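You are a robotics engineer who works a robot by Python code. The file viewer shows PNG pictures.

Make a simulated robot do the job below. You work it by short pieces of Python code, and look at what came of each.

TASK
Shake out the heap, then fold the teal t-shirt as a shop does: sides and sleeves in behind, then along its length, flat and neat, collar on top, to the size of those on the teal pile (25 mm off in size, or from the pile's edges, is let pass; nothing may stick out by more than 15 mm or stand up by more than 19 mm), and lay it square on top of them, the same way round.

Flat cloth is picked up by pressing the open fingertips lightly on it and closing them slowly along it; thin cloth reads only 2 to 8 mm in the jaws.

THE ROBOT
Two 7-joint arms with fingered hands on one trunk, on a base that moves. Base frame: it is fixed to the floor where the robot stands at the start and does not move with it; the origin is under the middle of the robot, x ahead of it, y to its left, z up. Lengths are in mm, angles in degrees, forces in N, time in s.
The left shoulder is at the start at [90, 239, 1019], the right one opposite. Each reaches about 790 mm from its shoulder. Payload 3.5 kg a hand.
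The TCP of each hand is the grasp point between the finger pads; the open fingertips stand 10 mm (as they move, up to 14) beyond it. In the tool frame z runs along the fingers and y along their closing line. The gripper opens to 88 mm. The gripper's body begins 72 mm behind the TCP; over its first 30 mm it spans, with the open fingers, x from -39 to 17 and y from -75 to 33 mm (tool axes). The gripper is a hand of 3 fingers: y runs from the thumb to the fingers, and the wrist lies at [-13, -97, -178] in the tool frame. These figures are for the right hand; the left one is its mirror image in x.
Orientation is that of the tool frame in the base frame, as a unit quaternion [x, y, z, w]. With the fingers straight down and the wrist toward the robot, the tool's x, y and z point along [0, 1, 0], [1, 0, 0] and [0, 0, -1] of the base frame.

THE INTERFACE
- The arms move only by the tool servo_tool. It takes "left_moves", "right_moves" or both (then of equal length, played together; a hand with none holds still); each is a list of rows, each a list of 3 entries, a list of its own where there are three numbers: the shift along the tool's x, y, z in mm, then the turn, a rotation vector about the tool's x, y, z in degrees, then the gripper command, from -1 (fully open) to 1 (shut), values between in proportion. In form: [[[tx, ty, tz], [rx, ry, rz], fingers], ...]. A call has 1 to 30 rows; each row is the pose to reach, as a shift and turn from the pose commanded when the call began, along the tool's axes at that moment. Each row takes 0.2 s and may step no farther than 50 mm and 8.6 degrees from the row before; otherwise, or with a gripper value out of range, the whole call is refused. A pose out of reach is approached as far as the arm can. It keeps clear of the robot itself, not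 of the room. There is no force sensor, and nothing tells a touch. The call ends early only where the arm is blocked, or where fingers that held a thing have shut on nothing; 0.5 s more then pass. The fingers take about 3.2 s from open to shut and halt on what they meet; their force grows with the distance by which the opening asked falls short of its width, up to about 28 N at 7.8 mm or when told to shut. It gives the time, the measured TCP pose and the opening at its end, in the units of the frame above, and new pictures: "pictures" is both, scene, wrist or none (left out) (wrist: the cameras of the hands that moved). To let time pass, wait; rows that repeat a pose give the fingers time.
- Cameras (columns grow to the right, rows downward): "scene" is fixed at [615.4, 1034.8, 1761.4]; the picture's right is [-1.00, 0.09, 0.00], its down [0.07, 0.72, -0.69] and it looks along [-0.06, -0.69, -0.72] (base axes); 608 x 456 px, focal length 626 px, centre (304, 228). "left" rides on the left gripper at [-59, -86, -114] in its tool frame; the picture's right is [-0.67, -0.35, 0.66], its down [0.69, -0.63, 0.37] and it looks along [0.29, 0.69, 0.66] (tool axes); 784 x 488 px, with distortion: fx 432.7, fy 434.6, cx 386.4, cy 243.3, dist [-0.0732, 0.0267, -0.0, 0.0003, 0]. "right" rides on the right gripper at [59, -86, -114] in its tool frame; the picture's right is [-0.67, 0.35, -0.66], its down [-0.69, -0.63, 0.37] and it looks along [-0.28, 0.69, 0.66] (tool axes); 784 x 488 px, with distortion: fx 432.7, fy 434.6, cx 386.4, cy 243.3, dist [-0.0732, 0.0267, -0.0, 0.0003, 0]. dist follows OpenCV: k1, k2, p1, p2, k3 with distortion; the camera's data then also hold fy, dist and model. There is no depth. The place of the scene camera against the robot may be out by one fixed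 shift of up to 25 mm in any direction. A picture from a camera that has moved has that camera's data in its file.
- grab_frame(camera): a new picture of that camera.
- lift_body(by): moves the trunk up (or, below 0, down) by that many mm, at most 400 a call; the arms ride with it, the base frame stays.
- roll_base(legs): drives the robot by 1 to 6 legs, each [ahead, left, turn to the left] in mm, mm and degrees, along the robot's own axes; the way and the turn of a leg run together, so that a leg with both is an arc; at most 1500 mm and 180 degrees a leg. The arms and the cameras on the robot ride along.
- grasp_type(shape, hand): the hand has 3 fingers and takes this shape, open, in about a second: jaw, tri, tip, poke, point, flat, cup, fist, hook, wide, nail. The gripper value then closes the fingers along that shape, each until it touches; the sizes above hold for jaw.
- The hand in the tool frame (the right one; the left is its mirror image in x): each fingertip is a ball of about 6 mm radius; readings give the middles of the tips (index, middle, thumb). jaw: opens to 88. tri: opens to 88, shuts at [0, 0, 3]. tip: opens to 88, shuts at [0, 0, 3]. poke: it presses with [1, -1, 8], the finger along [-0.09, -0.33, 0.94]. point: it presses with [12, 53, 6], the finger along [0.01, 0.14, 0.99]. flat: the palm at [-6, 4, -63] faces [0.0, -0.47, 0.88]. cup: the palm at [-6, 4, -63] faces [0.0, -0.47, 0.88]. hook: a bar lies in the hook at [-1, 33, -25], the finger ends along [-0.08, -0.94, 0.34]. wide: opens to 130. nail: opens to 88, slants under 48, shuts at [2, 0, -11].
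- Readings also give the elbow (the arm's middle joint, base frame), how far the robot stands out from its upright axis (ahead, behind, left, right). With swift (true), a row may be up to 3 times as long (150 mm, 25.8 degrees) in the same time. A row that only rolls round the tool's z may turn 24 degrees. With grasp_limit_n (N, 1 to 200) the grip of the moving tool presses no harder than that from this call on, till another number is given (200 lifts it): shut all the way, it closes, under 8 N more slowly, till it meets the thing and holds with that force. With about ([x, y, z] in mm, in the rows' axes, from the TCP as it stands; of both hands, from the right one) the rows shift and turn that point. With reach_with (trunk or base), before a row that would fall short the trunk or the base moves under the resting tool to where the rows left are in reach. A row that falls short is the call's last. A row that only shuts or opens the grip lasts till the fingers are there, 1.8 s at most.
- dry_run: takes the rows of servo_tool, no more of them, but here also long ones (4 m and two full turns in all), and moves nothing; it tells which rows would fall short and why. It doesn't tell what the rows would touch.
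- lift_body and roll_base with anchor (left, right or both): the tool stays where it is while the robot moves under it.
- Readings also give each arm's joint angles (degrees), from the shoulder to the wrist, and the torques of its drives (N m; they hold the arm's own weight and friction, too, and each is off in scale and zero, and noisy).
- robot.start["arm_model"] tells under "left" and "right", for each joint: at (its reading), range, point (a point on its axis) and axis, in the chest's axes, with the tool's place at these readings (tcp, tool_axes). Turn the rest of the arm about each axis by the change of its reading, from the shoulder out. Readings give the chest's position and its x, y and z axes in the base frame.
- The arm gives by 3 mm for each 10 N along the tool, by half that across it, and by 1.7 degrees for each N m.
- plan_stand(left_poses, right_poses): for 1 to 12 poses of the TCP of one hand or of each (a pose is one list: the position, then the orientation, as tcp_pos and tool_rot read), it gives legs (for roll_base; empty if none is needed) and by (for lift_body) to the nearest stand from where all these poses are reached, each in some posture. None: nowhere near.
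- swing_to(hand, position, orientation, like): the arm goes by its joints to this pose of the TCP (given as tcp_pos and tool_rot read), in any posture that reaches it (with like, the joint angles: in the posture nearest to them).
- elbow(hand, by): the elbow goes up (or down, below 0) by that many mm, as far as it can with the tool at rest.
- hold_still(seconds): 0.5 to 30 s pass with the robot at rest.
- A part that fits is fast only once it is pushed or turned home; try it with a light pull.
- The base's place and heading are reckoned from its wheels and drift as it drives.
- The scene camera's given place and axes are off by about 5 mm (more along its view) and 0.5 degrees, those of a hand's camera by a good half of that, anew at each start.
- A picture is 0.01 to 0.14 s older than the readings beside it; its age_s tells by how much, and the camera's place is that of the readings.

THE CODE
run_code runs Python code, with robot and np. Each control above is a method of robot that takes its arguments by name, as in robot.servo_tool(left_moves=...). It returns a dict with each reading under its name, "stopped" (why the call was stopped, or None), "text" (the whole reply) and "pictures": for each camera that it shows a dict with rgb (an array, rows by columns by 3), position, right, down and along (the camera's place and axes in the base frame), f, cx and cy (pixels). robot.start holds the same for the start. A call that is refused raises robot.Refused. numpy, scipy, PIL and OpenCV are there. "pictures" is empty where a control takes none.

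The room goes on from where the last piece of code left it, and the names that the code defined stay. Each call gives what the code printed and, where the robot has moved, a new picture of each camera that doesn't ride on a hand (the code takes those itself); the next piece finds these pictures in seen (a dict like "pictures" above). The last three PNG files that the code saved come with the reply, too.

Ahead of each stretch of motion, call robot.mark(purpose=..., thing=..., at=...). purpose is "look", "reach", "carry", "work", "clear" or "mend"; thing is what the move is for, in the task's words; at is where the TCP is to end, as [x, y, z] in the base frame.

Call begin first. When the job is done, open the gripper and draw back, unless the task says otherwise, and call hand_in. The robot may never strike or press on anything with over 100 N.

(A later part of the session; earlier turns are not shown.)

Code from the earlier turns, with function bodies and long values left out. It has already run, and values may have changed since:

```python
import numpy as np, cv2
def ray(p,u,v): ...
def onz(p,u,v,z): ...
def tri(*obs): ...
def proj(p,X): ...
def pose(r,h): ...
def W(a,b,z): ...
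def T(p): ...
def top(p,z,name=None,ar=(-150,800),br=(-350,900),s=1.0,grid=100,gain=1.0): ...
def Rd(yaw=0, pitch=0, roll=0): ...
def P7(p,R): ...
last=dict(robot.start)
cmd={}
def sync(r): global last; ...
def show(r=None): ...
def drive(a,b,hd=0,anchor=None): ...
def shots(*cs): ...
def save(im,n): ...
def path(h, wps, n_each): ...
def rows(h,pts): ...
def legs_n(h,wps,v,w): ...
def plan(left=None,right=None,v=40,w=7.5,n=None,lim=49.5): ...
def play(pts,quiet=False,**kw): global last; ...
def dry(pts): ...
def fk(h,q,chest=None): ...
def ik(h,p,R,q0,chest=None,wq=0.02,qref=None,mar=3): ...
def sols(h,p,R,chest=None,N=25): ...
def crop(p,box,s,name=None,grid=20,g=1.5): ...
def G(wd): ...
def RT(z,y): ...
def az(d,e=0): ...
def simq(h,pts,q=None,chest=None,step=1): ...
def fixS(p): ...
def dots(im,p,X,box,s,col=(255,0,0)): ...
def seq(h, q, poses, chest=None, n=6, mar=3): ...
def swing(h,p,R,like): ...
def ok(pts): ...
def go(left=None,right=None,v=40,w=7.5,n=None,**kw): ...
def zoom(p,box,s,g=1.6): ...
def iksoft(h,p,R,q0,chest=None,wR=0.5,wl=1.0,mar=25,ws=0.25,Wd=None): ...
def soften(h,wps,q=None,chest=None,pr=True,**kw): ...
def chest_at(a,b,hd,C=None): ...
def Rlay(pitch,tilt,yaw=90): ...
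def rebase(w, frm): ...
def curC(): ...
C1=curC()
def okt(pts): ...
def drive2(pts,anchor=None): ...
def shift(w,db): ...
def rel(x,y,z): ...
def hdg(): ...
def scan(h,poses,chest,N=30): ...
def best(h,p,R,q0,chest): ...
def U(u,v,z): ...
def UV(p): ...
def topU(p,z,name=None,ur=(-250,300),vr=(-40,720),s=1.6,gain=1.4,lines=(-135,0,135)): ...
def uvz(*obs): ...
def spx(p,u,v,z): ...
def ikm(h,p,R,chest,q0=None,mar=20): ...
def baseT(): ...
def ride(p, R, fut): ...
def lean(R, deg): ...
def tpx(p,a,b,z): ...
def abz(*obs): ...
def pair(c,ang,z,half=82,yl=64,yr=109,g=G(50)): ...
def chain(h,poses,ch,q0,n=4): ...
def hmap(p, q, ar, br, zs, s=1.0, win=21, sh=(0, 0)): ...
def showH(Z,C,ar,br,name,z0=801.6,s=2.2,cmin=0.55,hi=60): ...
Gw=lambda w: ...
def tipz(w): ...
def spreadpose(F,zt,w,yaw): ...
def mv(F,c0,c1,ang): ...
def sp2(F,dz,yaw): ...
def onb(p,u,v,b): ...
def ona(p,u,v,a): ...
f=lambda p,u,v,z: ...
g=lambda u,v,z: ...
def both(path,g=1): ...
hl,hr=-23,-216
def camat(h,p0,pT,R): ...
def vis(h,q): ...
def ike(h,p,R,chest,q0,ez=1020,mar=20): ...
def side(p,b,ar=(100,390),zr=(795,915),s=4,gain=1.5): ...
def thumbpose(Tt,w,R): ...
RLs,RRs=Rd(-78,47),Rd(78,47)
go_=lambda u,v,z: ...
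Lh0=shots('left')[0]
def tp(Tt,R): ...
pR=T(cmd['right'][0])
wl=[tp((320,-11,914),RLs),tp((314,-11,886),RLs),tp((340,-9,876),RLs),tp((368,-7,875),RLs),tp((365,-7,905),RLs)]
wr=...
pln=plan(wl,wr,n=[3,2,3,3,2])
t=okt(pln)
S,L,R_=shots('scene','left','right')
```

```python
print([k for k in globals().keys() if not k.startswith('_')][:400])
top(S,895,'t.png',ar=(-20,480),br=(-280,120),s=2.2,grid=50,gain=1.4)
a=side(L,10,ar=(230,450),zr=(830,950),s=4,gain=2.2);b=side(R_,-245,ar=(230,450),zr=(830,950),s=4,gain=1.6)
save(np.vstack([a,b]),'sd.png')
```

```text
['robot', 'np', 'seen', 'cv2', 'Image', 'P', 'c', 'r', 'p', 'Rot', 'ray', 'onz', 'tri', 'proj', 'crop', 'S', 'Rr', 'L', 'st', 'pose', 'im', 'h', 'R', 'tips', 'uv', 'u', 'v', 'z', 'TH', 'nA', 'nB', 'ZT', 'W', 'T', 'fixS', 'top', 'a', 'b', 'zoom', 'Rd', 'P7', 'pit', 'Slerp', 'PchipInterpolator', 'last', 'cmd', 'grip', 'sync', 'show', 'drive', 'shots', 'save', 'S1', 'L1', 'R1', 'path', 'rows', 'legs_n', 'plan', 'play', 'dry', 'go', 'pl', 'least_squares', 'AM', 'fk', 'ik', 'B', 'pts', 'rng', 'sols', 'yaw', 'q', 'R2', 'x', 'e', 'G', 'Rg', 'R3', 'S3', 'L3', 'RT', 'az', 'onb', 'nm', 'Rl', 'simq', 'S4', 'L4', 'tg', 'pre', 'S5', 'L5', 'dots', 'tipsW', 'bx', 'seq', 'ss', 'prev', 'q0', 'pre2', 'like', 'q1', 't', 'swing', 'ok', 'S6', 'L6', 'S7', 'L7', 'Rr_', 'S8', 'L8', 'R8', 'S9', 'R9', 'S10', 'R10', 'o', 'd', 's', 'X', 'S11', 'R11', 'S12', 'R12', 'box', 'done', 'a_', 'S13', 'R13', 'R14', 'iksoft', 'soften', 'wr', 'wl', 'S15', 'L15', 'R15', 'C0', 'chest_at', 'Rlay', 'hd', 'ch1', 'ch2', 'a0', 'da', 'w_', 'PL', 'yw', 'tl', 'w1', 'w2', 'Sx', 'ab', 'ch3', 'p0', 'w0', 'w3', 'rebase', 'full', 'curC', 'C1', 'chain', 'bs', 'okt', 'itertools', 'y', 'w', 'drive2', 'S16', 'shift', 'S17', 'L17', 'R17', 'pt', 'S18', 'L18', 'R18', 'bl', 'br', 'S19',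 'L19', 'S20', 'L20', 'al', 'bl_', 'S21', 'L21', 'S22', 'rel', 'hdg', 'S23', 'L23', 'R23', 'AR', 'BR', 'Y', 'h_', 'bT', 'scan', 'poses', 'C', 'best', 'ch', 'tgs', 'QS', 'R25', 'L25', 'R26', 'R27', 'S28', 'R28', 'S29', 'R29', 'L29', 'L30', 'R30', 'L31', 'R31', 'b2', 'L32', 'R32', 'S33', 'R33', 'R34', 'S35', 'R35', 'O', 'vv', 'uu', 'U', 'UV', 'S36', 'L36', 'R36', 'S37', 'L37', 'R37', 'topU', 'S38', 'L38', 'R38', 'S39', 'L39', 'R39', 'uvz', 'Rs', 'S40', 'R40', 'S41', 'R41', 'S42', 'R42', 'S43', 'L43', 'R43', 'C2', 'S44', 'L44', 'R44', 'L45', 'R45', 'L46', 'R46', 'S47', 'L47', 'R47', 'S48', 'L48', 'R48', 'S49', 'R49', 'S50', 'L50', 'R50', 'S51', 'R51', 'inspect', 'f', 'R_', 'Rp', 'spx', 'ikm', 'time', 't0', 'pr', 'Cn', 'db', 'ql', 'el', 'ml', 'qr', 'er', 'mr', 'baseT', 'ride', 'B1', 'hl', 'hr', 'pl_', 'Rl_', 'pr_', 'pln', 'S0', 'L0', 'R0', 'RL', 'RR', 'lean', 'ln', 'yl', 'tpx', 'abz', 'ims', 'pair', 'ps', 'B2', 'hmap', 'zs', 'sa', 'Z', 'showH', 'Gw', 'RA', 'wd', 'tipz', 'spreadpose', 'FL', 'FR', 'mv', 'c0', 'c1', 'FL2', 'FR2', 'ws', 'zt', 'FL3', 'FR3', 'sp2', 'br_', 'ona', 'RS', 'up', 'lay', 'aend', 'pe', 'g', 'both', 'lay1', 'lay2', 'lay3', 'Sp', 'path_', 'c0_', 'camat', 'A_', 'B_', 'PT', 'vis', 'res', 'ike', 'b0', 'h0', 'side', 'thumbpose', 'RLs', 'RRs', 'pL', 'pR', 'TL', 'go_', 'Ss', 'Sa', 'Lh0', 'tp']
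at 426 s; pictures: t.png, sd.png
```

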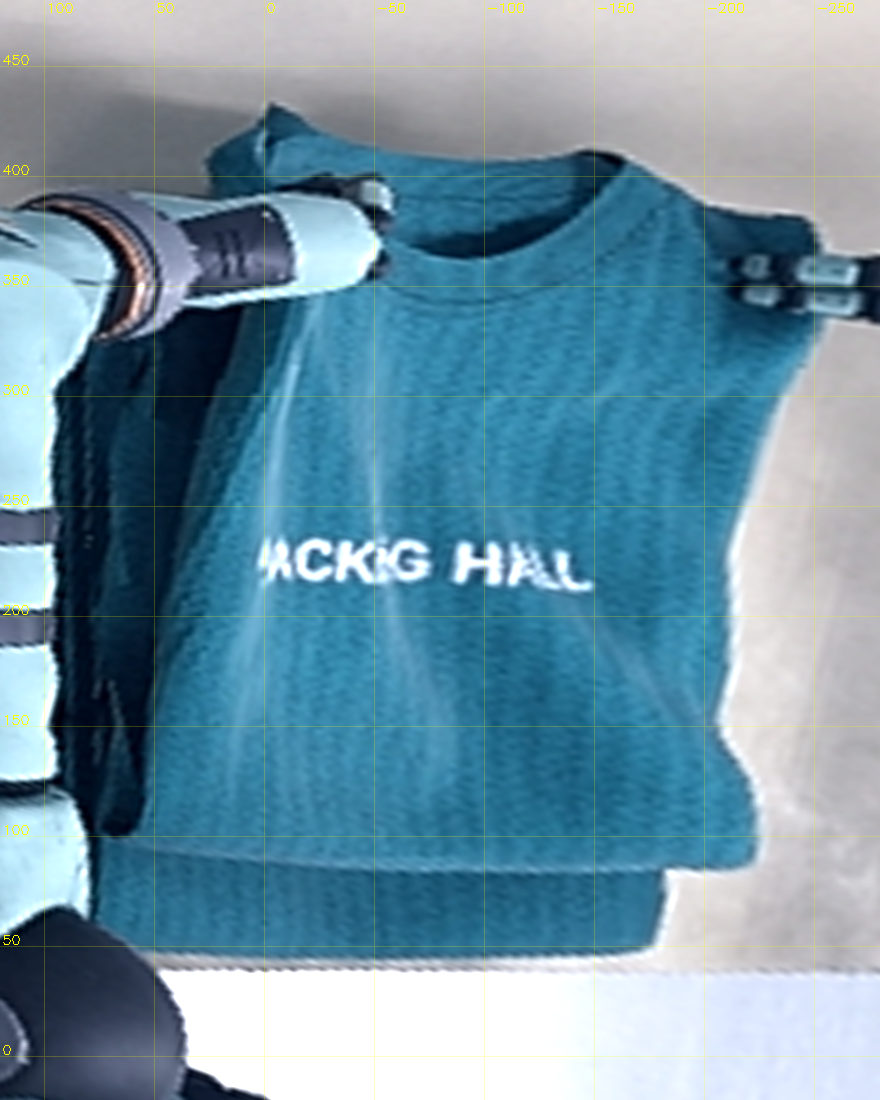

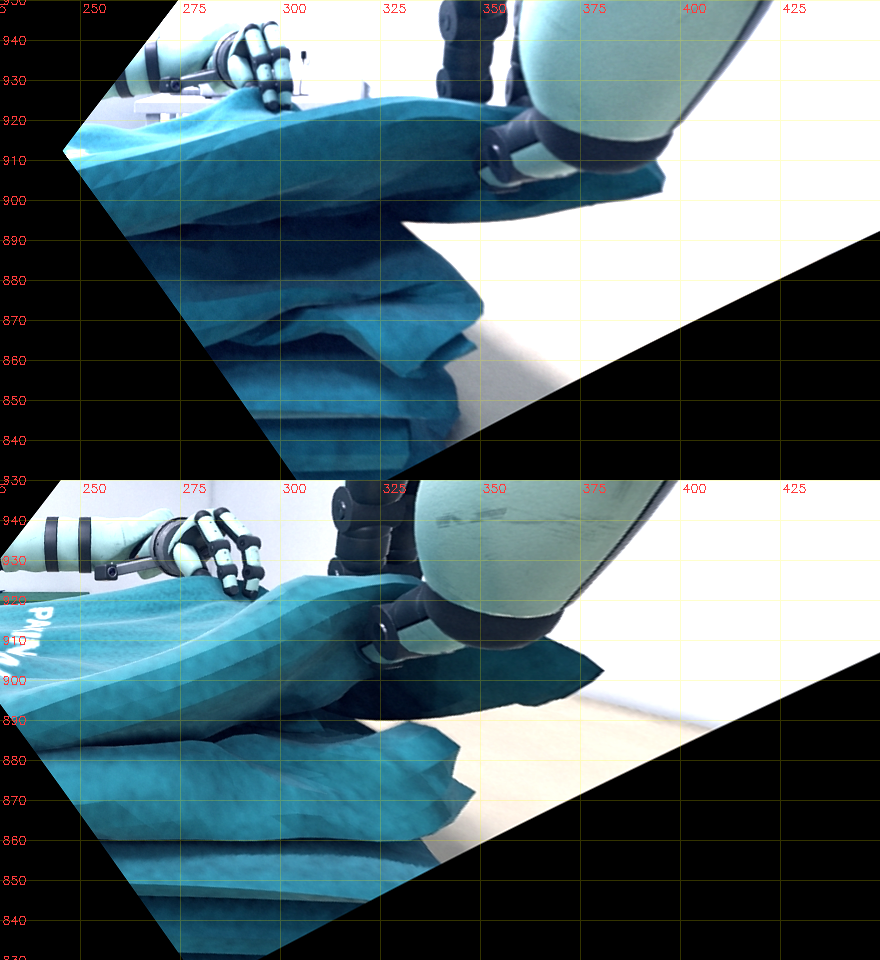

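```python
RL2=Rd(-75,47);RR2=Rd(81,47)
def thumbT(p,R): return T(W(*p)+R.apply([0,-6.5,3]))
pL=(360,-4,888);pR=(345,-228,888)
tL=thumbT(pL,RL2);tR=thumbT(pR,RR2);print(tL,tR)
l=[((362,-6,900),RL2,1),(pL,RL2,1)]
r_=[((342,-227,900),RR2,1),(pR,RR2,1)]
pl=plan(l,r_,n=[2,2]);print(okt(pl))
l2=[thumbpose(tL,34,RL2),thumbpose(tL+[-6,30,-3],40,RL2),thumbpose(tL+[-12,60,10],44,RL2)]
r2=[thumbpose(tR,34,RR2),thumbpose(tR+[-4,-30,-2],40,RR2),thumbpose(tR+[-8,-60,10],44,RR2)]
print(okt(plan(l+l2,r_+r2,n=[2,2,5,3,2])))
print([ (j['range']) for j in robot.start['arm_model']['left']['joints']] if 'joints' in robot.start['arm_model']['left'] else robot.start['arm_model']['left'])
```

```text
[359.42052273  -1.83736139 881.20020586] [ 344.64975446 -230.21136331  881.20020586]
OK
OK
{'at': [-36.05, 81.69, 92.18, 128.94, 133.95, -105.9, 60.96], 'range': [[-66.0, 170.0], [-23.0, 147.0], [-147.0, 147.0], [2.0, 144.0], [-164.0, 164.0], [-164.0, 164.0], [-172.0, 172.0]], 'point': [[36.5, 171.5, 0.7], [24.8, 237.8, 4.4], [1.9, 324.9, -1.5], [-37.2, 533.8, 9.2], [16.1, 516.8, 87.2], [122.3, 427.3, 223.2], [167.3, 427.4, 191.6]], 'axis': [[0.0013, -0.9549, -0.2969], [0.8101, 0.1751, -0.5595], [0.2536, -0.9651, 0.0652], [0.8296, 0.1824, -0.5277], [-0.5462, 0.4604, -0.6997], [-0.8438, -0.4209, -0.3331], [-0.8187, -0.0015, 0.5742]], 'slides': [False, False, False, False, False, False, False], 'tcp': [269.3, 414.9, 83.9], 'tool_axes': [[-0.0011, 1.0, 0.001], [0.9513, 0.0007, 0.3083], [0.3083, 0.0013, -0.9513]]}
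at 426 s; pictures: scene
```

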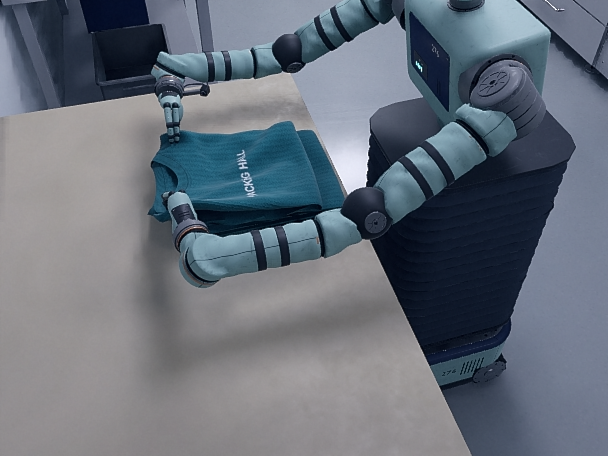

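```python
robot.mark(purpose='work',thing='teal t-shirt',at=W(*pL).tolist())
go(l,r_,n=[2,2],quiet=True)
robot.mark(purpose='clear',thing='teal t-shirt',at=W(*l2[-1][0]).tolist())
go(l2[:1],r2[:1],n=[5])
S,L,R_=shots('scene','left','right')
crop(S,(130,90,370,270),4,'s.png',g=1.3)
save(np.clip(L['rgb']*1.5,0,255).astype(np.uint8),'l.png');save(np.clip(R_['rgb']*1.3,0,255).astype(np.uint8),'r.png')
```

```text
stopped None t 429.7 base [143.5, -82.2, 9.7] trunk [-206.0, 248.0] chest [169.5, -76.8, 1128.2]
left T [364.8 -14.8 901.1] dcmd [2.  0.1 1.4] dR 0.6 w 32.7 elbowT [ 34. 185. 970.] q [60.0, 21.0, -4.0, 43.0, 129.0, -85.0, -61.0]
right T [ 347.5 -217.3  901.1] dcmd [0.8 0.  1.4] dR 0.4 w 30.6 elbowT [  39. -401.  983.] q [62.0, 22.0, -1.0, 36.0, 135.0, -98.0, -60.0]
at 430 s; pictures: scene, s.png, l.png, r.png
```

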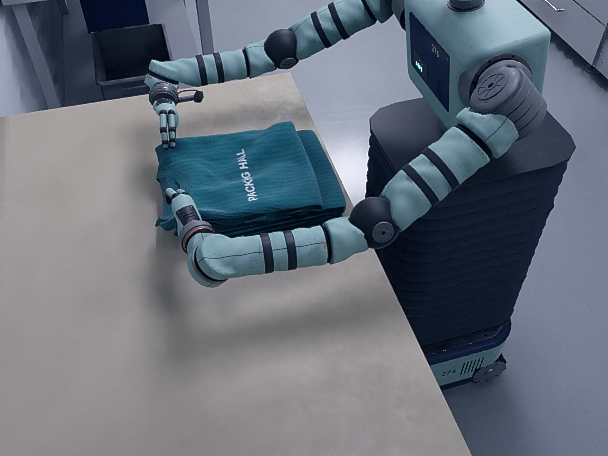

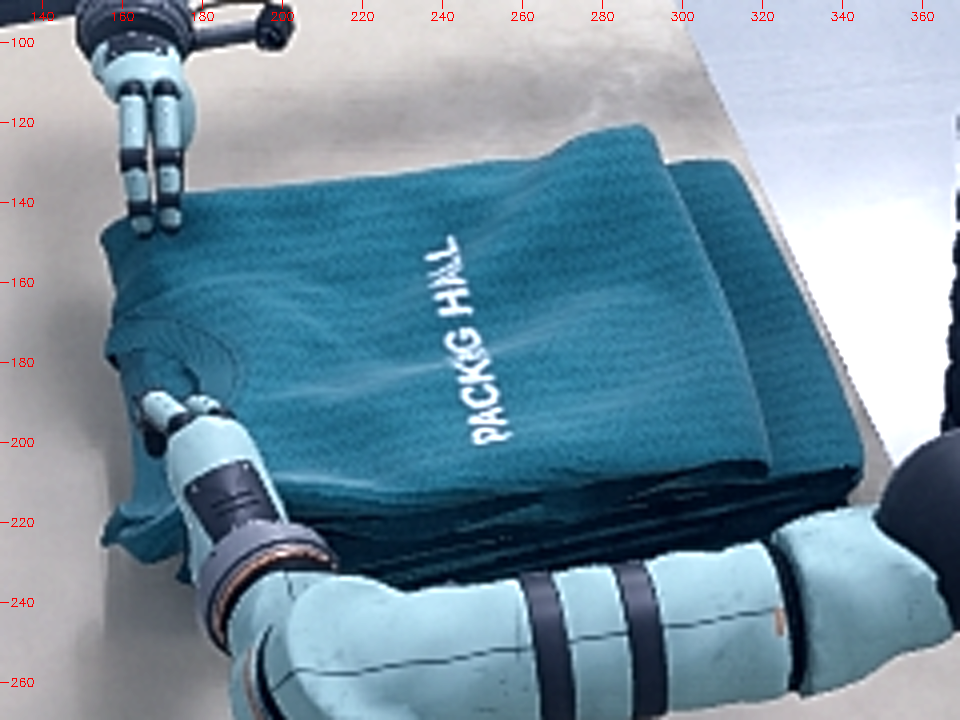

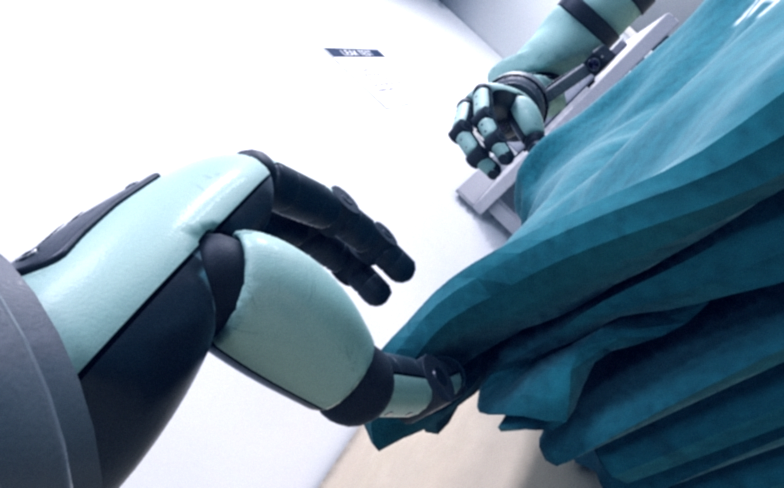

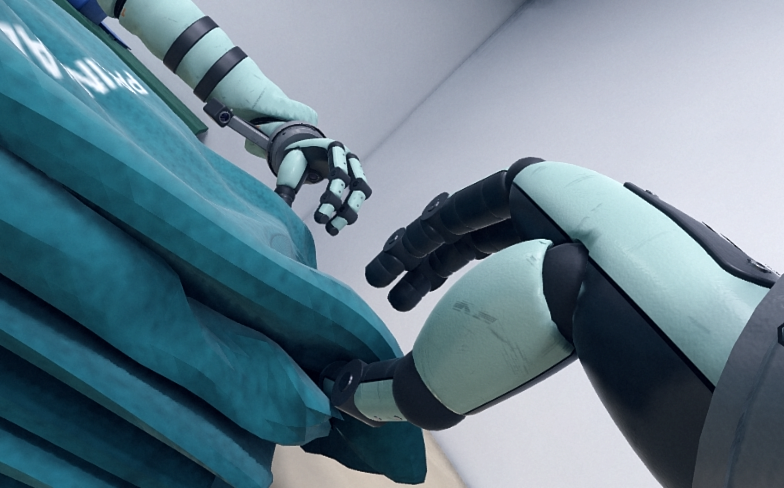

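```python
go(l2[1:],r2[1:],n=[3,2])
S,L,R_=shots('scene','left','right')
crop(S,(130,90,370,270),4,'s.png',g=1.3)
a=side(L,10,ar=(200,450),zr=(820,930),s=4,gain=2.2);b=side(R_,-245,ar=(200,450),zr=(820,930),s=4,gain=1.6)
save(np.vstack([a,b]),'sd.png')
print(hl,hr)
```

```text
stopped None t 431.5 base [143.5, -82.2, 9.7] trunk [-206.0, 248.0] chest [169.2, -76.8, 1128.2]
left T [352.8  42.4 914.8] dcmd [1.  0.4 1.4] dR 0.6 w 43.2 elbowT [ 22. 219. 967.] q [56.0, 27.0, -1.0, 48.0, 133.0, -91.0, -56.0]
right T [ 339.7 -273.6  914.8] dcmd [0.4 0.3 1.4] dR 0.4 w 43.2 elbowT [  33. -430.  988.] q [61.0, 27.0, 1.0, 38.0, 140.0, -105.0, -55.0]
-23 -216
at 432 s; pictures: scene, s.png, sd.png
```

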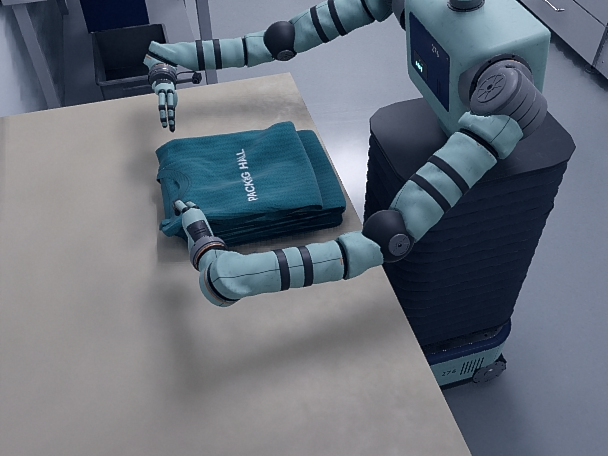

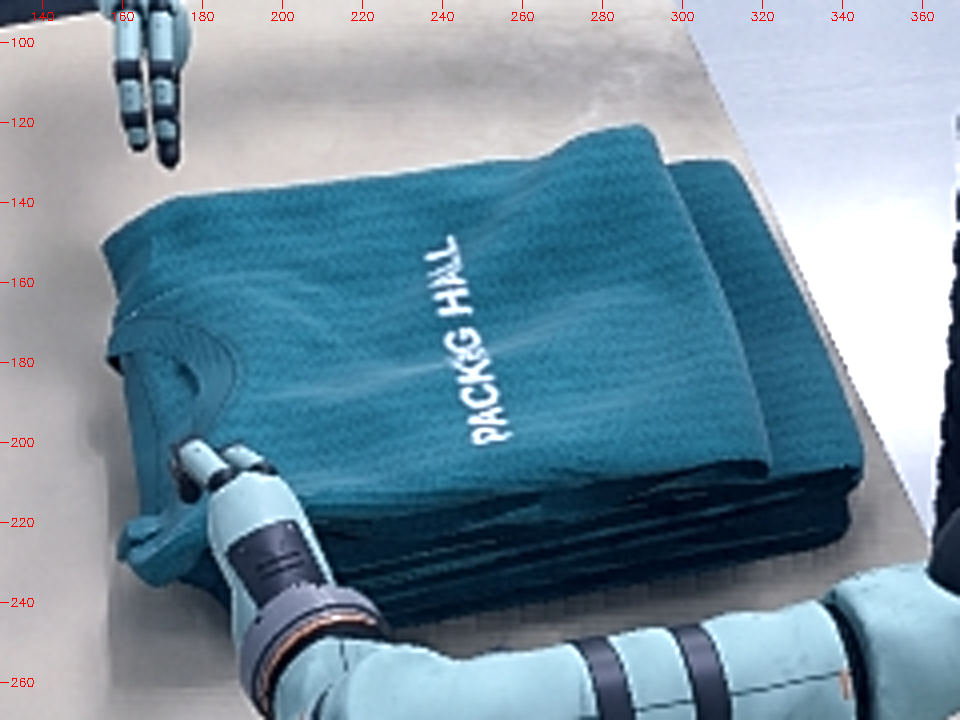

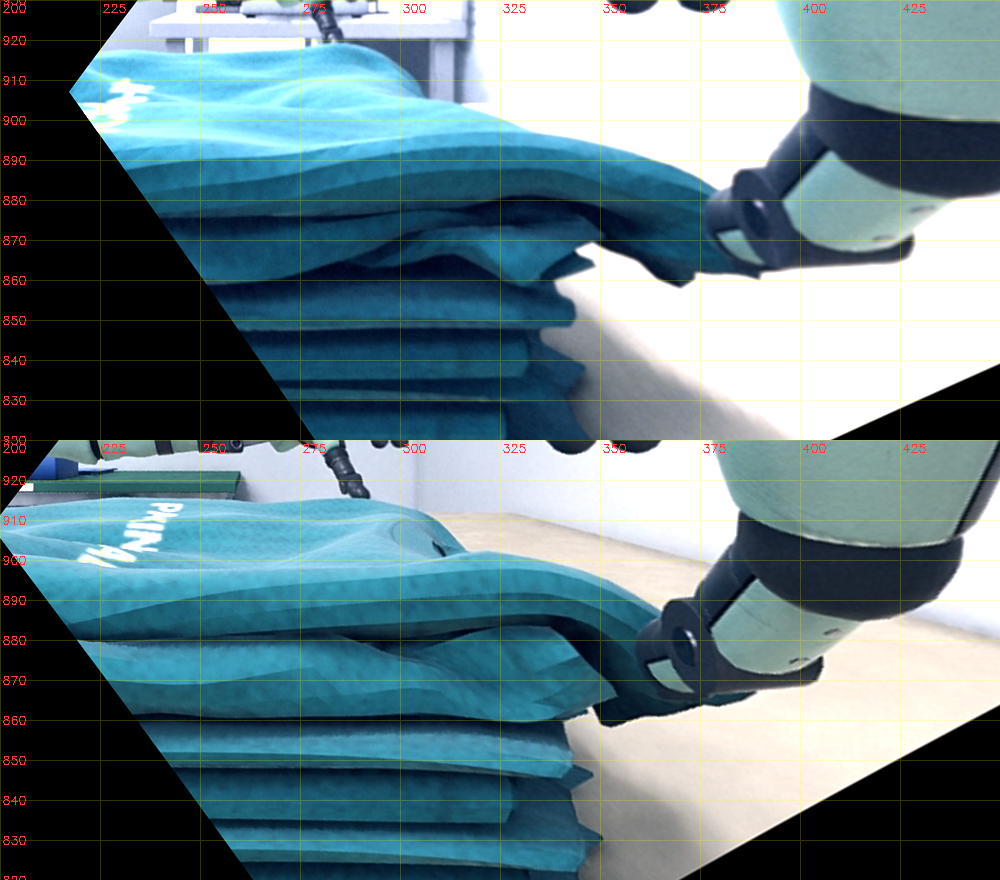

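```python
print(C1)
for h,b,s in [('left',-23,1),('right',-207,-1)]:
    p0,R0=cmd[h];p0=T(p0)
    poses=[(p0,R0),((260,b+s*90,990),Rd(-s*45,45)),((60,b+s*10,960),Rd(-s*5,45)),((50,b,892),Rd(0,47)),((95,b,873),Rd(0,47)),((42,b,873),Rd(0,47)),((-10,b,890),Rd(0,47))]
    for o in chain(h,poses,curC(),last[h+'_joint angles']): print(h,o)
print(last['text'][:1800])
```

```text
(array([  21.65339261,    1.86831169, 1132.2       ]), array([[ 9.86851326e-01, -2.09145611e-03,  1.61417560e-01],
       [ 2.06645977e-03,  9.99954737e-01,  3.75844754e-04],
       [-1.61400000e-01,  0.00000000e+00,  9.86900000e-01]]))
left ([75, 24, 10, 11, 120, -80, -77], 35, 9)
left ([41, 29, 0, 93, 75, -52, -11], 0, 20, 'elb', [-107, 305, 916])
left ([15, -4, -34, 131, -25, -79, 53], 0, 13, 'elb', [-276, 177, 827])
left ([11, 0, -41, 120, -43, -75, 72], 0, 15, 'elb', [-298, 202, 822])
left ([19, 6, -39, 112, -37, -76, 80], 0, 25, 'elb', [-249, 217, 828])
left ([12, 5, -45, 119, -42, -80, 81], 0, 25, 'elb', [-287, 223, 822])
left ([-1, -2, -48, 126, -54, -73, 72], 0, 18, 'elb', [-362, 201, 824])
right ([79, 23, 1, 11, 124, -86, -77], 118, 9)
right ([64, 28, 1, 49, 114, -71, -49], 83, 9, 'elb', [-144, -378, 1001])
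right ([15, 2, -7, 133, 22, -65, 18], 0, 11, 'elb', [-345, -262, 825])
right ([4, 1, -15, 127, 2, -44, 19], 0, 12, 'elb', [-405, -245, 820])
right ([11, 0, -12, 116, 0, -38, 19], 0, 20, 'elb', [-368, -245, 821])
right ([1, 3, -16, 125, -2, -39, 21], 0, 19, 'elb', [-420, -251, 820])
right ([-9, -3, -16, 136, 7, -40, 6], 0, 8, 'elb', [-471, -212, 829])
clock: 431.5
left_tcp_pos: [758.3, 178.1, 914.8]
left_tool_rot: [0.896, 0.2, 0.091, 0.386]
left_gripper_width: 43.2
left_shape: wide
left_fingertips: [[-5.3, 26.5, 2.6], [9.7, 27.5, 2.4], [-0.5, -28.9, 1.5]]
left_joint angles: [56.2, 26.6, -1.3, 47.9, 133.4, -90.8, -56.3]
left_joint torques: [11.98, 4.95, 2.7, 6.43, 0.65, 0.24, 0.06]
left_elbow: [402.0, 294.1, 967.0]
right_tcp_pos: [800.8, -135.3, 914.8]
right_tool_rot: [-0.007, 0.916, 0.401, -0.004]
right_gripper_width: 43.2
right_shape: wide
right_fingertips: [[5.8, 27.0, 3.1], [-8.9, 28.2, 2.6], [-0.3, -28.8, 2.9]]
right_joint angles: [60.7, 27.1, 1.0, 37.5, 139.5, -105.0, -55.4]
right_joint torques: [10.37, 4.78, 0.84, 2.79, 0.65, 0.22, 0.01]
right_elbow: [526.0, -343.0, 988.0]
left joints allow a turn about the tool's z of: [10.0, -170.0]
right joints allow a turn about the tool's z of: [210.0, -10.0]
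trunk travel left (down, up): [-206.0, 248.0]
robot x, y, heading: [143.5, -82.2, 9.7]
stands out: [670.0, 260.0, 400.0, 410.0]
chest position: [169.2, -76.8, 1128.2]
chest axes: [[0.9716, 0.1679, -0.1669], [-0.1703, 0.9854, 0.0], [0.1645, 0.0284, 0.986]]
at 432 s; pictures: none, as the robot has not moved
```

```python
print(baseT())
for ba in [-298,-400,-480]:
  ch=chest_at(ba,-106,0,curC());print('base',ba)
  for h,b,s in [('left',-23,1),('right',-207,-1)]:
    p0,R0=cmd[h];p0=T(p0)+[ba+298,0,0]
    poses=[(p0,R0),((260+(ba+298)*.8,b+s*90,990),Rd(-s*45,45)),((60,b+s*10,960),Rd(-s*5,45)),((50,b,892),Rd(0,47)),((95,b,873),Rd(0,47)),((42,b,873),Rd(0,47)),((-10,b,890),Rd(0,47))]
    for o in chain(h,poses,ch,last[h+'_joint angles']): print(h,o)
```

```text
(np.float64(-298.1389385584297), np.float64(-106.09128658809884), np.float64(-0.40000000000000036))
base -298
left ([58, 26, -2, 44, 135, -92, -58], 0, 29)
left ([28, 37, -1, 112, 87, -53, -9], 0, 32, 'elb', [-102, 302, 906])
left ([-39, -23, -46, 144, -24, -27, -5], 32, 0, 'elb', [-405, -15, 917])
left ([-31, -4, -44, 140, -54, -34, 43], 20, 0, 'elb', [-410, 84, 878])
left ([-19, -3, -37, 134, -48, -39, 47], 0, 5, 'elb', [-357, 96, 848])
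left ([-34, -4, -43, 138, -62, -29, 50], 0, 6, 'elb', [-423, 84, 887])
left ([-47, 0, -50, 143, -82, -23, 61], 0, 1, 'elb', [-477, 87, 937])
right ([61, 27, 1, 36, 139, -105, -56], 0, 25)
right ([27, 35, 4, 112, 91, -58, -11], 0, 32, 'elb', [-105, -507, 897])
right ([-40, -23, -42, 144, -18, -23, -11], 41, 0, 'elb', [-406, -200, 917])
right ([-34, -6, -40, 142, -46, -28, 33], 29, 0, 'elb', [-421, -285, 888])
right ([-21, -3, -34, 135, -43, -36, 41], 0, 3, 'elb', [-364, -309, 850])
right ([-36, -4, -39, 140, -56, -25, 43], 0, 4, 'elb', [-429, -297, 892])
right ([-60, -11, -43, 144, -55, -2, 23], 2, 0, 'elb', [-489, -237, 983])
base -400
left ([58, 26, -2, 44, 135, -92, -58], 0, 29)
left ([31, 38, -3, 108, 88, -52, -11], 0, 36, 'elb', [-189, 300, 913])
left ([7, -4, -26, 140, -9, -69, 32], 0, 4, 'elb', [-326, 100, 822])
left ([-4, -3, -32, 130, -35, -50, 45], 0, 6, 'elb', [-383, 102, 826])
left ([4, -2, -28, 121, -34, -48, 49], 0, 16, 'elb', [-341, 110, 821])
left ([-7, -3, -32, 128, -40, -45, 47], 0, 16, 'elb', [-401, 103, 829])
left ([-18, -4, -39, 136, -45, -43, 44], 0, 8, 'elb', [-456, 95, 847])
right ([61, 27, 1, 36, 139, -105, -56], 0, 25)
right ([30, 36, 2, 107, 92, -56, -14], 0, 32, 'elb', [-192, -508, 906])
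right ([6, -4, -22, 141, -4, -68, 29], 0, 3, 'elb', [-331, -315, 821])
right ([-6, -3, -29, 132, -31, -47, 40], 0, 5, 'elb', [-391, -316, 826])
right ([2, -3, -24, 123, -30, -45, 43], 0, 14, 'elb', [-350, -321, 821])
right ([-9, -3, -29, 130, -35, -42, 42], 0, 14, 'elb', [-408, -316, 830])
right ([-20, -4, -35, 138, -40, -40, 39], 0, 6, 'elb', [-464, -308, 850])
base -480
left ([58, 26, -2, 44, 135, -92, -58], 0, 29)
left ([34, 35, -2, 104, 89, -54, -14], 0, 37, 'elb', [-257, 289, 913])
left ([23, 5, -21, 126, -3, -70, 43], 0, 18, 'elb', [-318, 138, 835])
left ([17, 8, -30, 118, -26, -61, 62], 0, 20, 'elb', [-350, 156, 828])
left ([23, 9, -29, 107, -27, -57, 67], 0, 29, 'elb', [-316, 160, 837])
left ([15, 9, -32, 117, -30, -60, 66], 0, 27, 'elb', [-361, 164, 826])
left ([6, 7, -35, 127, -32, -61, 59], 0, 17, 'elb', [-412, 151, 821])
right ([61, 27, 1, 36, 139, -105, -56], 0, 25)
right ([33, 33, 4, 103, 92, -60, -16], 0, 33, 'elb', [-258, -491, 903])
right ([21, 2, -16, 127, 0, -68, 36], 0, 17, 'elb', [-329, -342, 831])
right ([14, 8, -27, 120, -24, -58, 57], 0, 18, 'elb', [-362, -368, 824])
right ([21, 9, -25, 109, -26, -54, 62], 0, 27, 'elb', [-326, -373, 833])
right ([13, 10, -29, 119, -28, -57, 63], 0, 25, 'elb', [-370, -381, 824])
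right ([2, 5, -30, 129, -30, -55, 52], 0, 15, 'elb', [-429, -355, 820])
at 432 s; pictures: none, as the robot has not moved
```

```python
for ba in [-480,-530]:
 for yw in [15,30]:
  ch=chest_at(ba,-106,0,curC());print('base',ba,yw)
  for h,b,s in [('left',-23,1),('right',-207,-1)]:
    p0,R0=cmd[h];p0=T(p0)+[ba+298,0,0]
    poses=[(p0,R0),((70,b+s*45,935),Rd(-s*50,47)),((55,b+s*10,895),Rd(-s*yw,47)),((95,b,873),Rd(-s*yw,47)),((42,b,873),Rd(-s*yw,47)),((-10,b+s*10,890),Rd(-s*yw,47))]
    for o in chain(h,poses,ch,last[h+'_joint angles'])[1:]: print(h,o)
```

```text
base -480 15
left ([26, 35, -10, 108, 91, -43, -24], 0, 35, 'elb', [-295, 289, 891])
left ([11, 0, -14, 120, 8, -43, 14], 0, 23, 'elb', [-379, 126, 822])
left ([17, 0, -12, 109, 6, -36, 14], 0, 23, 'elb', [-350, 121, 827])
left ([8, -1, -16, 119, 4, -38, 14], 0, 22, 'elb', [-400, 122, 821])
left ([-2, -3, -18, 130, 8, -42, 7], 0, 14, 'elb', [-452, 110, 823])
right ([24, 33, -5, 108, 94, -48, -27], 0, 32, 'elb', [-301, -495, 882])
right ([10, -3, -8, 121, 17, -44, 3], 0, 20, 'elb', [-387, -322, 822])
right ([16, -3, -7, 110, 15, -37, 2], 0, 20, 'elb', [-356, -321, 826])
right ([6, -3, -11, 120, 13, -38, 3], 0, 20, 'elb', [-407, -324, 820])
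right ([-3, -3, -14, 131, 15, -42, 2], 0, 13, 'elb', [-455, -324, 823])
base -480 30
left ([26, 35, -10, 108, 91, -43, -24], 0, 35, 'elb', [-295, 289, 891])
left ([15, 12, -11, 117, 39, -42, -1], 0, 27, 'elb', [-356, 187, 831])
left ([20, 11, -12, 106, 41, -35, -7], 0, 29, 'elb', [-326, 179, 836])
left ([12, 11, -14, 117, 36, -37, -4], 0, 27, 'elb', [-374, 183, 827])
left ([3, 12, -14, 129, 36, -42, -1], 0, 15, 'elb', [-420, 190, 825])
right ([24, 33, -5, 108, 94, -48, -27], 0, 32, 'elb', [-301, -495, 882])
right ([14, 16, -10, 118, 42, -41, -1], 0, 26, 'elb', [-356, -420, 834])
right ([20, 15, -11, 107, 43, -34, -6], 0, 29, 'elb', [-326, -411, 839])
right ([11, 15, -13, 117, 39, -36, -3], 0, 27, 'elb', [-375, -414, 830])
right ([3, 15, -12, 129, 39, -41, -1], 0, 15, 'elb', [-421, -420, 829])
base -530 15
left ([34, 32, -10, 96, 96, -45, -31], 0, 35, 'elb', [-306, 269, 900])
left ([19, -3, -7, 110, 13, -41, 6], 0, 20, 'elb', [-389, 106, 831])
left ([25, -3, -6, 98, 11, -33, 5], 0, 20, 'elb', [-359, 104, 840])
left ([16, -3, -10, 109, 9, -36, 8], 0, 20, 'elb', [-406, 107, 827])
left ([8, -2, -13, 122, 10, -42, 9], 0, 20, 'elb', [-450, 114, 821])
right ([32, 24, 1, 96, 96, -58, -31], 0, 31, 'elb', [-310, -449, 879])
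right ([19, -3, -4, 111, 19, -42, 1], 0, 20, 'elb', [-391, -319, 829])
right ([24, -3, -3, 99, 17, -34, -1], 0, 20, 'elb', [-361, -317, 838])
right ([15, -2, -8, 110, 14, -37, 3], 0, 20, 'elb', [-409, -324, 825])
right ([7, -3, -10, 123, 16, -43, 3], 0, 20, 'elb', [-453, -326, 820])
base -530 30
left ([34, 32, -10, 96, 96, -45, -31], 0, 35, 'elb', [-306, 269, 900])
left ([23, 10, -8, 107, 45, -41, -8], 0, 33, 'elb', [-364, 172, 839])
left ([29, 10, -9, 95, 47, -33, -14], 0, 33, 'elb', [-334, 168, 850])
left ([20, 10, -11, 107, 41, -36, -8], 0, 33, 'elb', [-380, 174, 834])
left ([12, 11, -11, 120, 39, -42, -3], 0, 24, 'elb', [-422, 185, 827])
right ([32, 24, 1, 96, 96, -58, -31], 0, 31, 'elb', [-310, -449, 879])
right ([22, 11, -5, 108, 49, -42, -11], 0, 34, 'elb', [-367, -392, 838])
right ([28, 11, -6, 95, 51, -35, -18], 0, 34, 'elb', [-337, -387, 849])
right ([19, 10, -8, 107, 47, -38, -13], 0, 33, 'elb', [-384, -389, 833])
right ([11, 12, -8, 120, 45, -43, -7], 0, 24, 'elb', [-427, -399, 826])
at 432 s; pictures: none, as the robot has not moved
```

```python
RLf=Rd(-20,47);RRf=Rd(20,47)
robot.mark(purpose='reach',thing='teal t-shirt',at=W(95,-23,873).tolist())
drive2([(-530,-106,-0.4)])
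l=[((80,25,945),Rd(-50,47),Gw(50)),thumbpose((35,-5,885),56,RLf)]
r_=[((70,-255,945),Rd(50,47),Gw(50)),thumbpose((28,-225,885),56,RRf)]
print(l,r_)
pl=plan(l,r_);print(okt(pl))
```

```text
stopped None t 434.0 base [-87.1, -124.9, 9.6] trunk [-206.0, 248.0] chest [-63.0, -119.8, 1128.2]
left T [116.5  41.6 914.3] dcmd [0. 0. 0.] dR 0.0 w 43.2 elbowT [-215.  217.  967.] q [56.0, 27.0, -1.0, 48.0, 134.0, -91.0, -56.0]
right T [ 103.9 -274.3  914.5] dcmd [0. 0. 0.] dR 0.0 w 43.2 elbowT [-202. -431.  988.] q [61.0, 27.0, 1.0, 37.0, 140.0, -105.0, -56.0]
base T [-532.7 -107.7    0. ]
[((80, 25, 945), Rotation.from_matrix(array([[ 6.41449632e-01,  5.23205375e-01,  5.61069074e-01],
                            [ 7.67165152e-01, -4.37467597e-01, -4.69126562e-01],
                            [-5.55111512e-17,  7.31353702e-01, -6.81998360e-01]])), 0.23076923076923073), ((np.float64(54.40736265256248), np.float64(-12.063702331142327), np.float64(911.5463440844297)), Rotation.from_matrix(array([[ 0.1719291 ,  0.67184294,  0.72046335],
                            [ 0.98510933, -0.11725536, -0.12574098],
                            [ 0.        ,  0.7313537 , -0.68199836]])), 0.1384615384615384)] [((70, -255, 945), Rotation.from_matrix(array([[-0.86689675,  0.33996782,  0.36457085],
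                            [ 0.49848774,  0.59122216,  0.63400815],
                            [ 0.        ,  0.7313537 , -0.68199836]])), 0.23076923076923073), ((np.float64(47.40736265256248), np.float64(-217.93629766885763), np.float64(911.5463440844297)), Rotation.from_matrix(array([[-5.01510737e-01,  5.90031850e-01,  6.32731694e-01],
                            [ 8.65151421e-01,  3.42029500e-01,  3.66781734e-01],
                            [-1.11022302e-16,  7.31353702e-01, -6.81998360e-01]])), 0.1384615384615384)]
OK
at 434 s; pictures: scene
```

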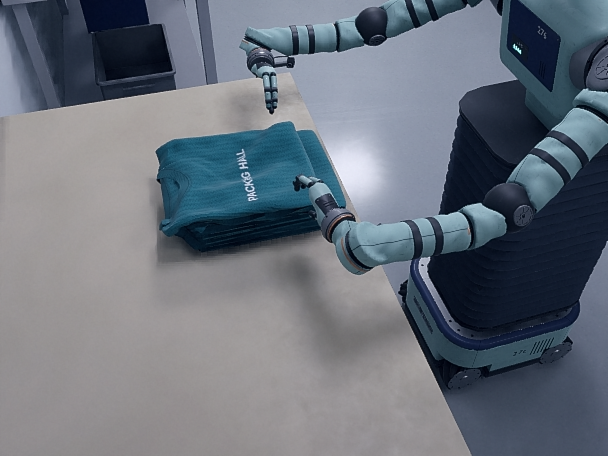

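```python
S,L,R_=shots('scene','left','right');Lf0,Rf0,Sf0=L,R_,S
crop(S,(130,90,370,270),4,'s.png',g=1.3)
a=side(L,12,ar=(-20,200),zr=(795,930),s=4,gain=2.0);b=side(R_,-247,ar=(-20,200),zr=(795,930),s=4,gain=1.6)
save(np.vstack([a,b]),'sd.png')
save(np.hstack([np.clip(L['rgb']*1.5,0,255),np.clip(R_['rgb']*1.3,0,255)]).astype(np.uint8),'lr.png')
print(T(L['position']),T(R_['position']))
```

```text
[ 23.02697899 163.56572408 929.9       ] [  24.20382354 -405.76344699  928.7       ]
at 434 s; pictures: s.png, sd.png, lr.png
```

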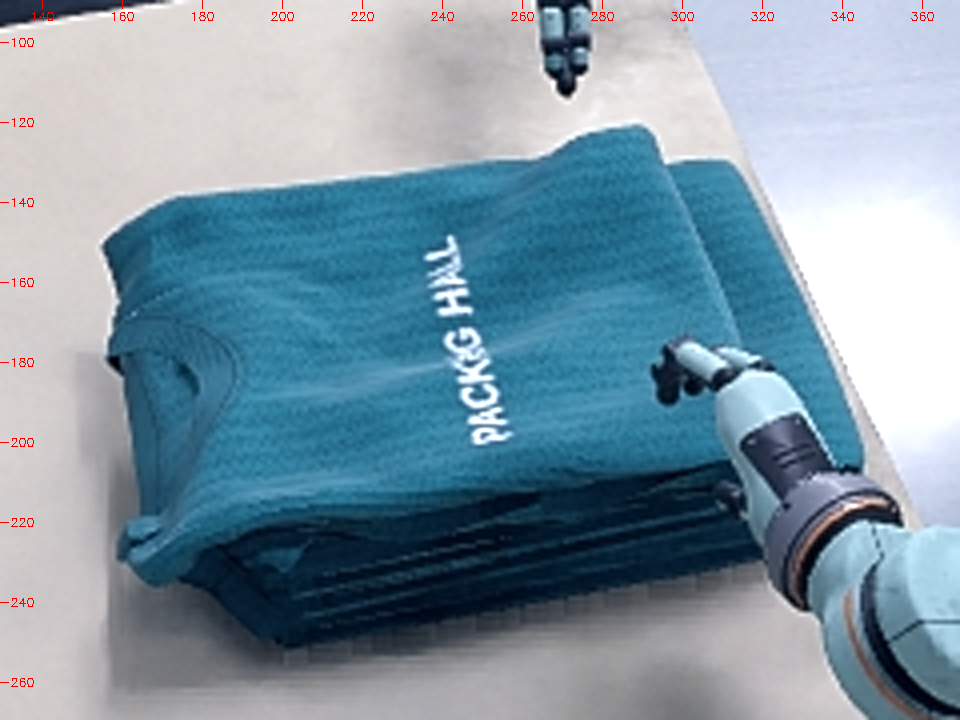

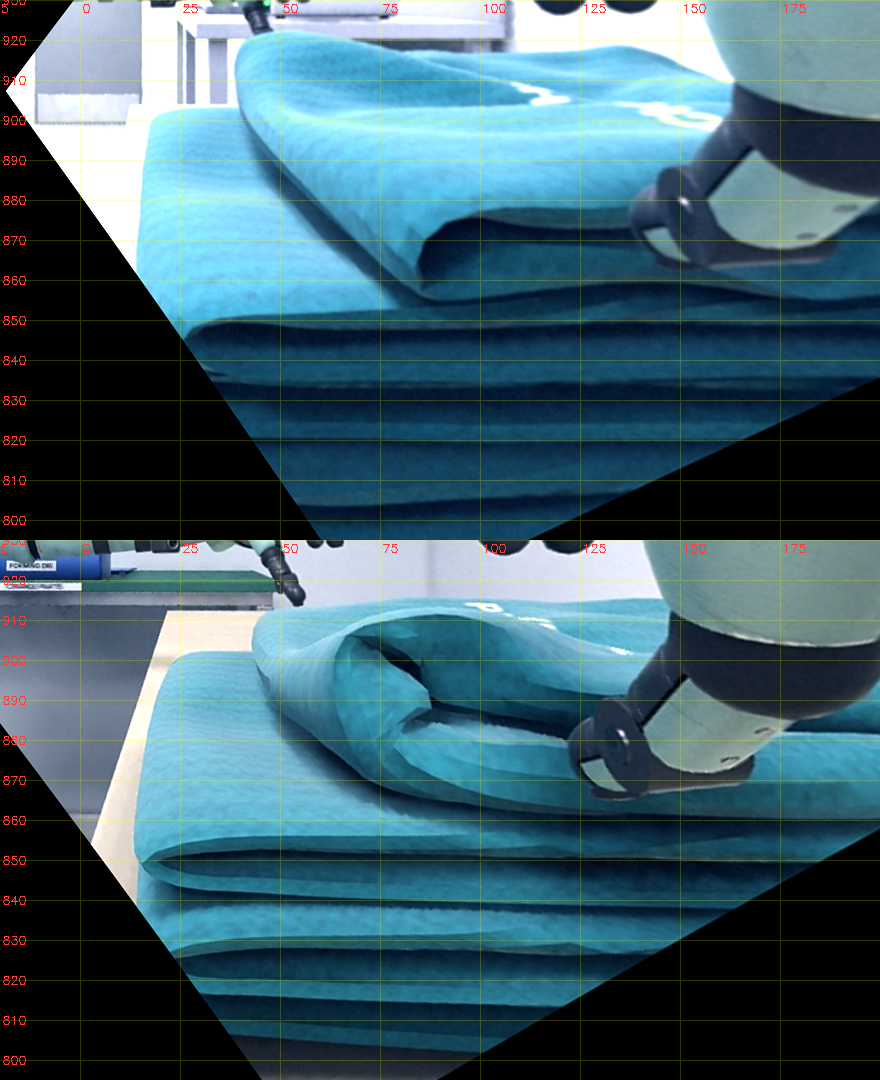

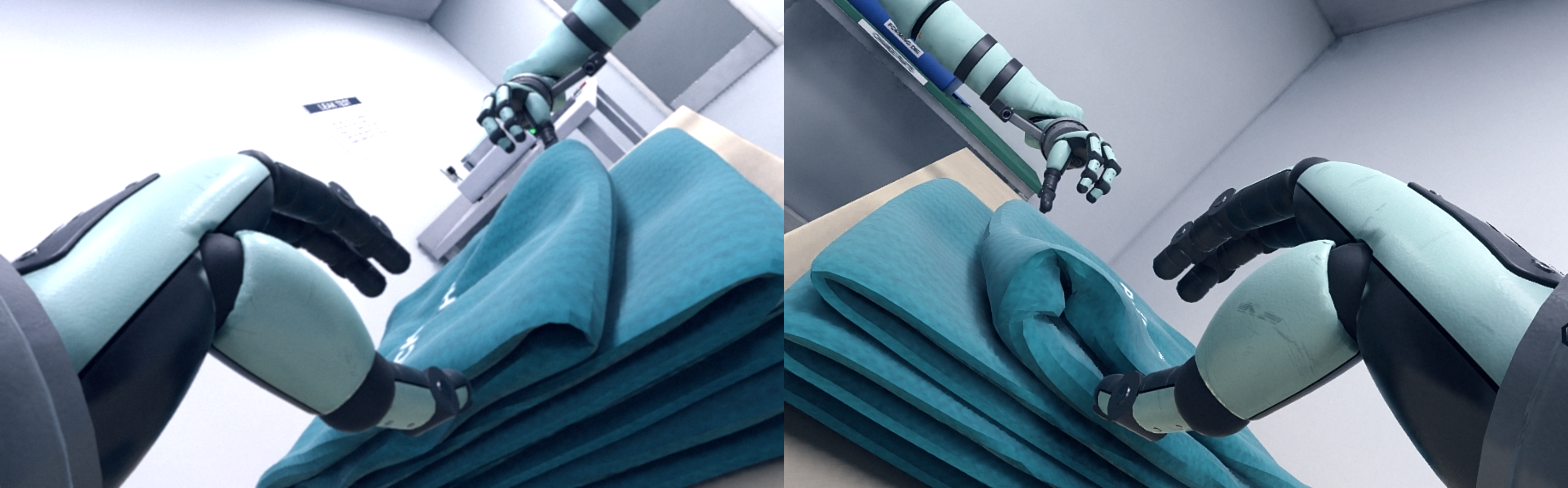

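```python
RLf=Rd(-15,48);RRf=Rd(15,48)
bL,bR=-22,-218
l=[((78,22,948),Rd(-50,47),Gw(52)),thumbpose((38,-8,890),56,RLf),thumbpose((58,bL+3,866),56,RLf),thumbpose((78,bL,864.5),52,RLf)]
r_=[((62,-262,950),Rd(50,47),Gw(56)),thumbpose((25,-228,890),62,RRf),thumbpose((48,bR-3,866),62,RRf),thumbpose((72,bR,864.5),60,RRf)]
pl=plan(l,r_,n=[4,5,2,2]);print(okt(pl))
robot.mark(purpose='reach',thing='teal t-shirt',at=W(*l[-1][0]).tolist())
play(pl)
S,L,R_=shots('scene','left','right')
crop(S,(150,90,390,270),4,'s.png',g=1.3)
save(np.clip(L['rgb']*1.4,0,255).astype(np.uint8),'l.png');save(np.clip(R_['rgb']*1.3,0,255).astype(np.uint8),'r.png')
```

```text
OK
stopped None t 437.8 base [-87.0, -124.9, 9.6] trunk [-206.0, 248.0] chest [-64.7, -120.2, 1128.2]
left T [ 96.4 -27.1 890.1] dcmd [ 0.3 -0.1  0.2] dR 0.1 w 51.3 elbowT [-346.  135.  845.] q [28.0, 4.0, -12.0, 99.0, 4.0, -36.0, 22.0]
right T [  91.3 -212.4  893.9] dcmd [-1.4 -0.3  1. ] dR 0.1 w 59.1 elbowT [-353. -362.  843.] q [26.0, 6.0, -10.0, 102.0, 10.0, -36.0, 18.0]
at 438 s; pictures: scene, s.png, l.png, r.png
```

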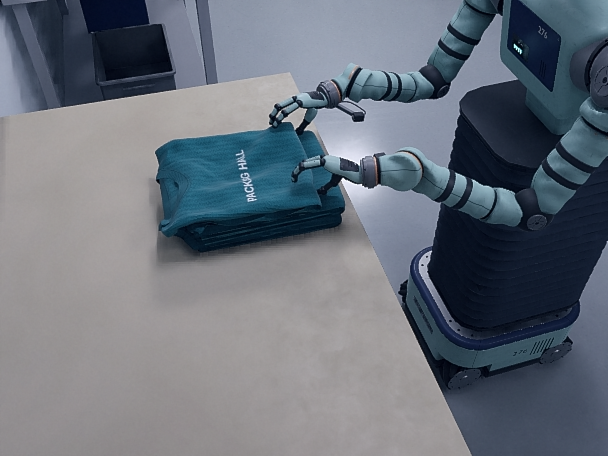

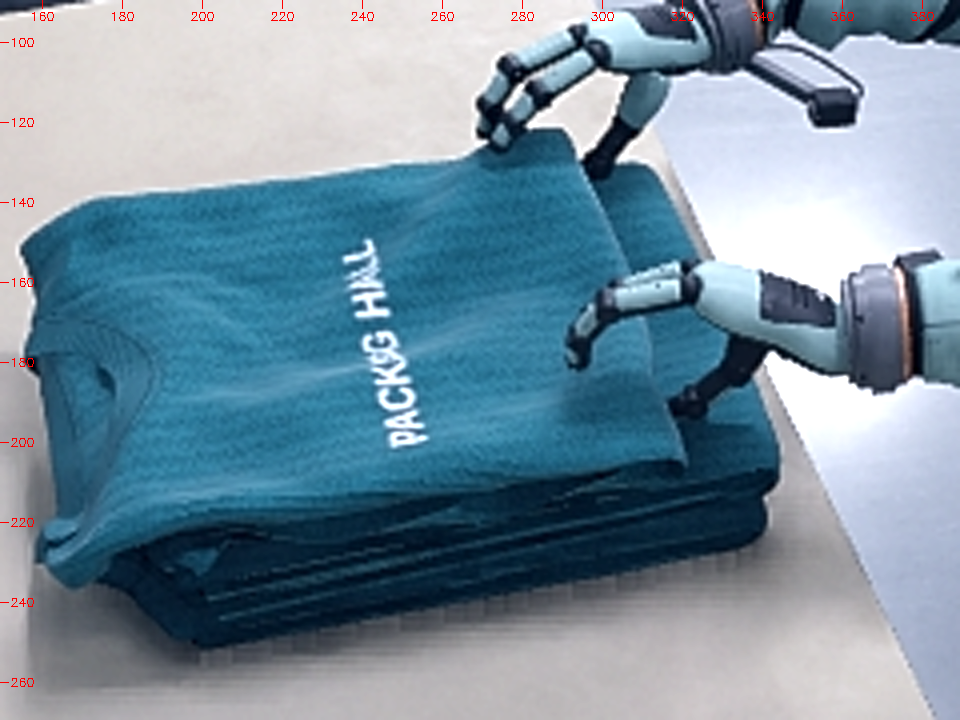

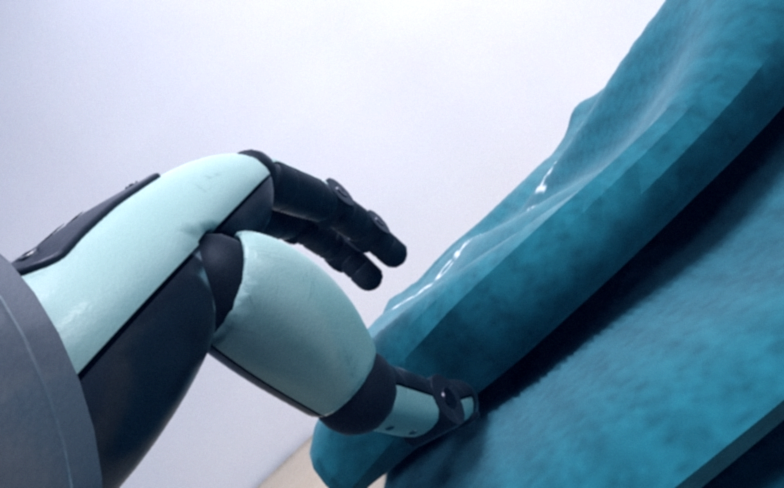

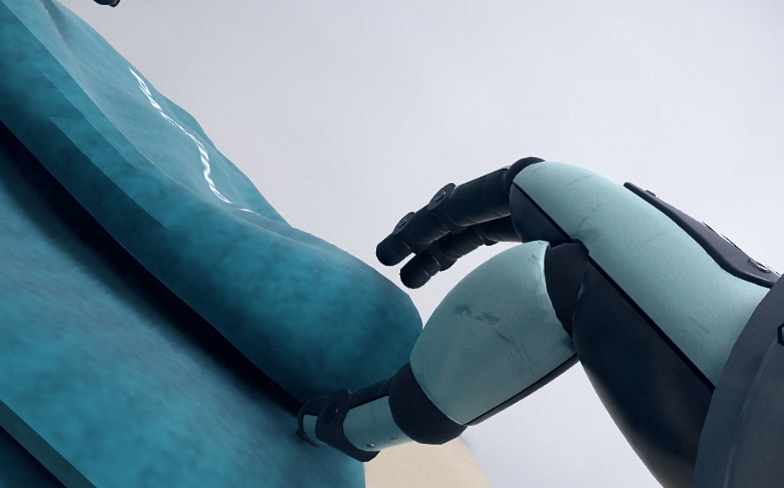

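```python
l=[thumbpose((95,bL,864.5),34,RLf)]
r_=[thumbpose((87,bR,865.5),46,RRf)]
go(l,r_,n=[4])
S,L,R_=shots('scene','left','right')
crop(S,(150,90,390,270),4,'s.png',g=1.3)
save(np.clip(L['rgb']*1.4,0,255).astype(np.uint8),'l.png');save(np.clip(R_['rgb']*1.3,0,255).astype(np.uint8),'r.png')
```

```text
stopped None t 439.9 base [-87.0, -124.9, 9.6] trunk [-206.0, 248.0] chest [-64.5, -120.1, 1128.1]
left T [107.3 -25.2 883.5] dcmd [-0.1  0.1  0.3] dR 0.1 w 33.9 elbowT [-331.  155.  852.] q [30.0, 9.0, -15.0, 96.0, -0.0, -34.0, 31.0]
right T [ 102.5 -212.5  889.1] dcmd [-0.9  1.   0.4] dR 0.1 w 45.3 elbowT [-339. -381.  850.] q [29.0, 10.0, -13.0, 99.0, 6.0, -34.0, 26.0]
at 440 s; pictures: scene, s.png, l.png, r.png
```

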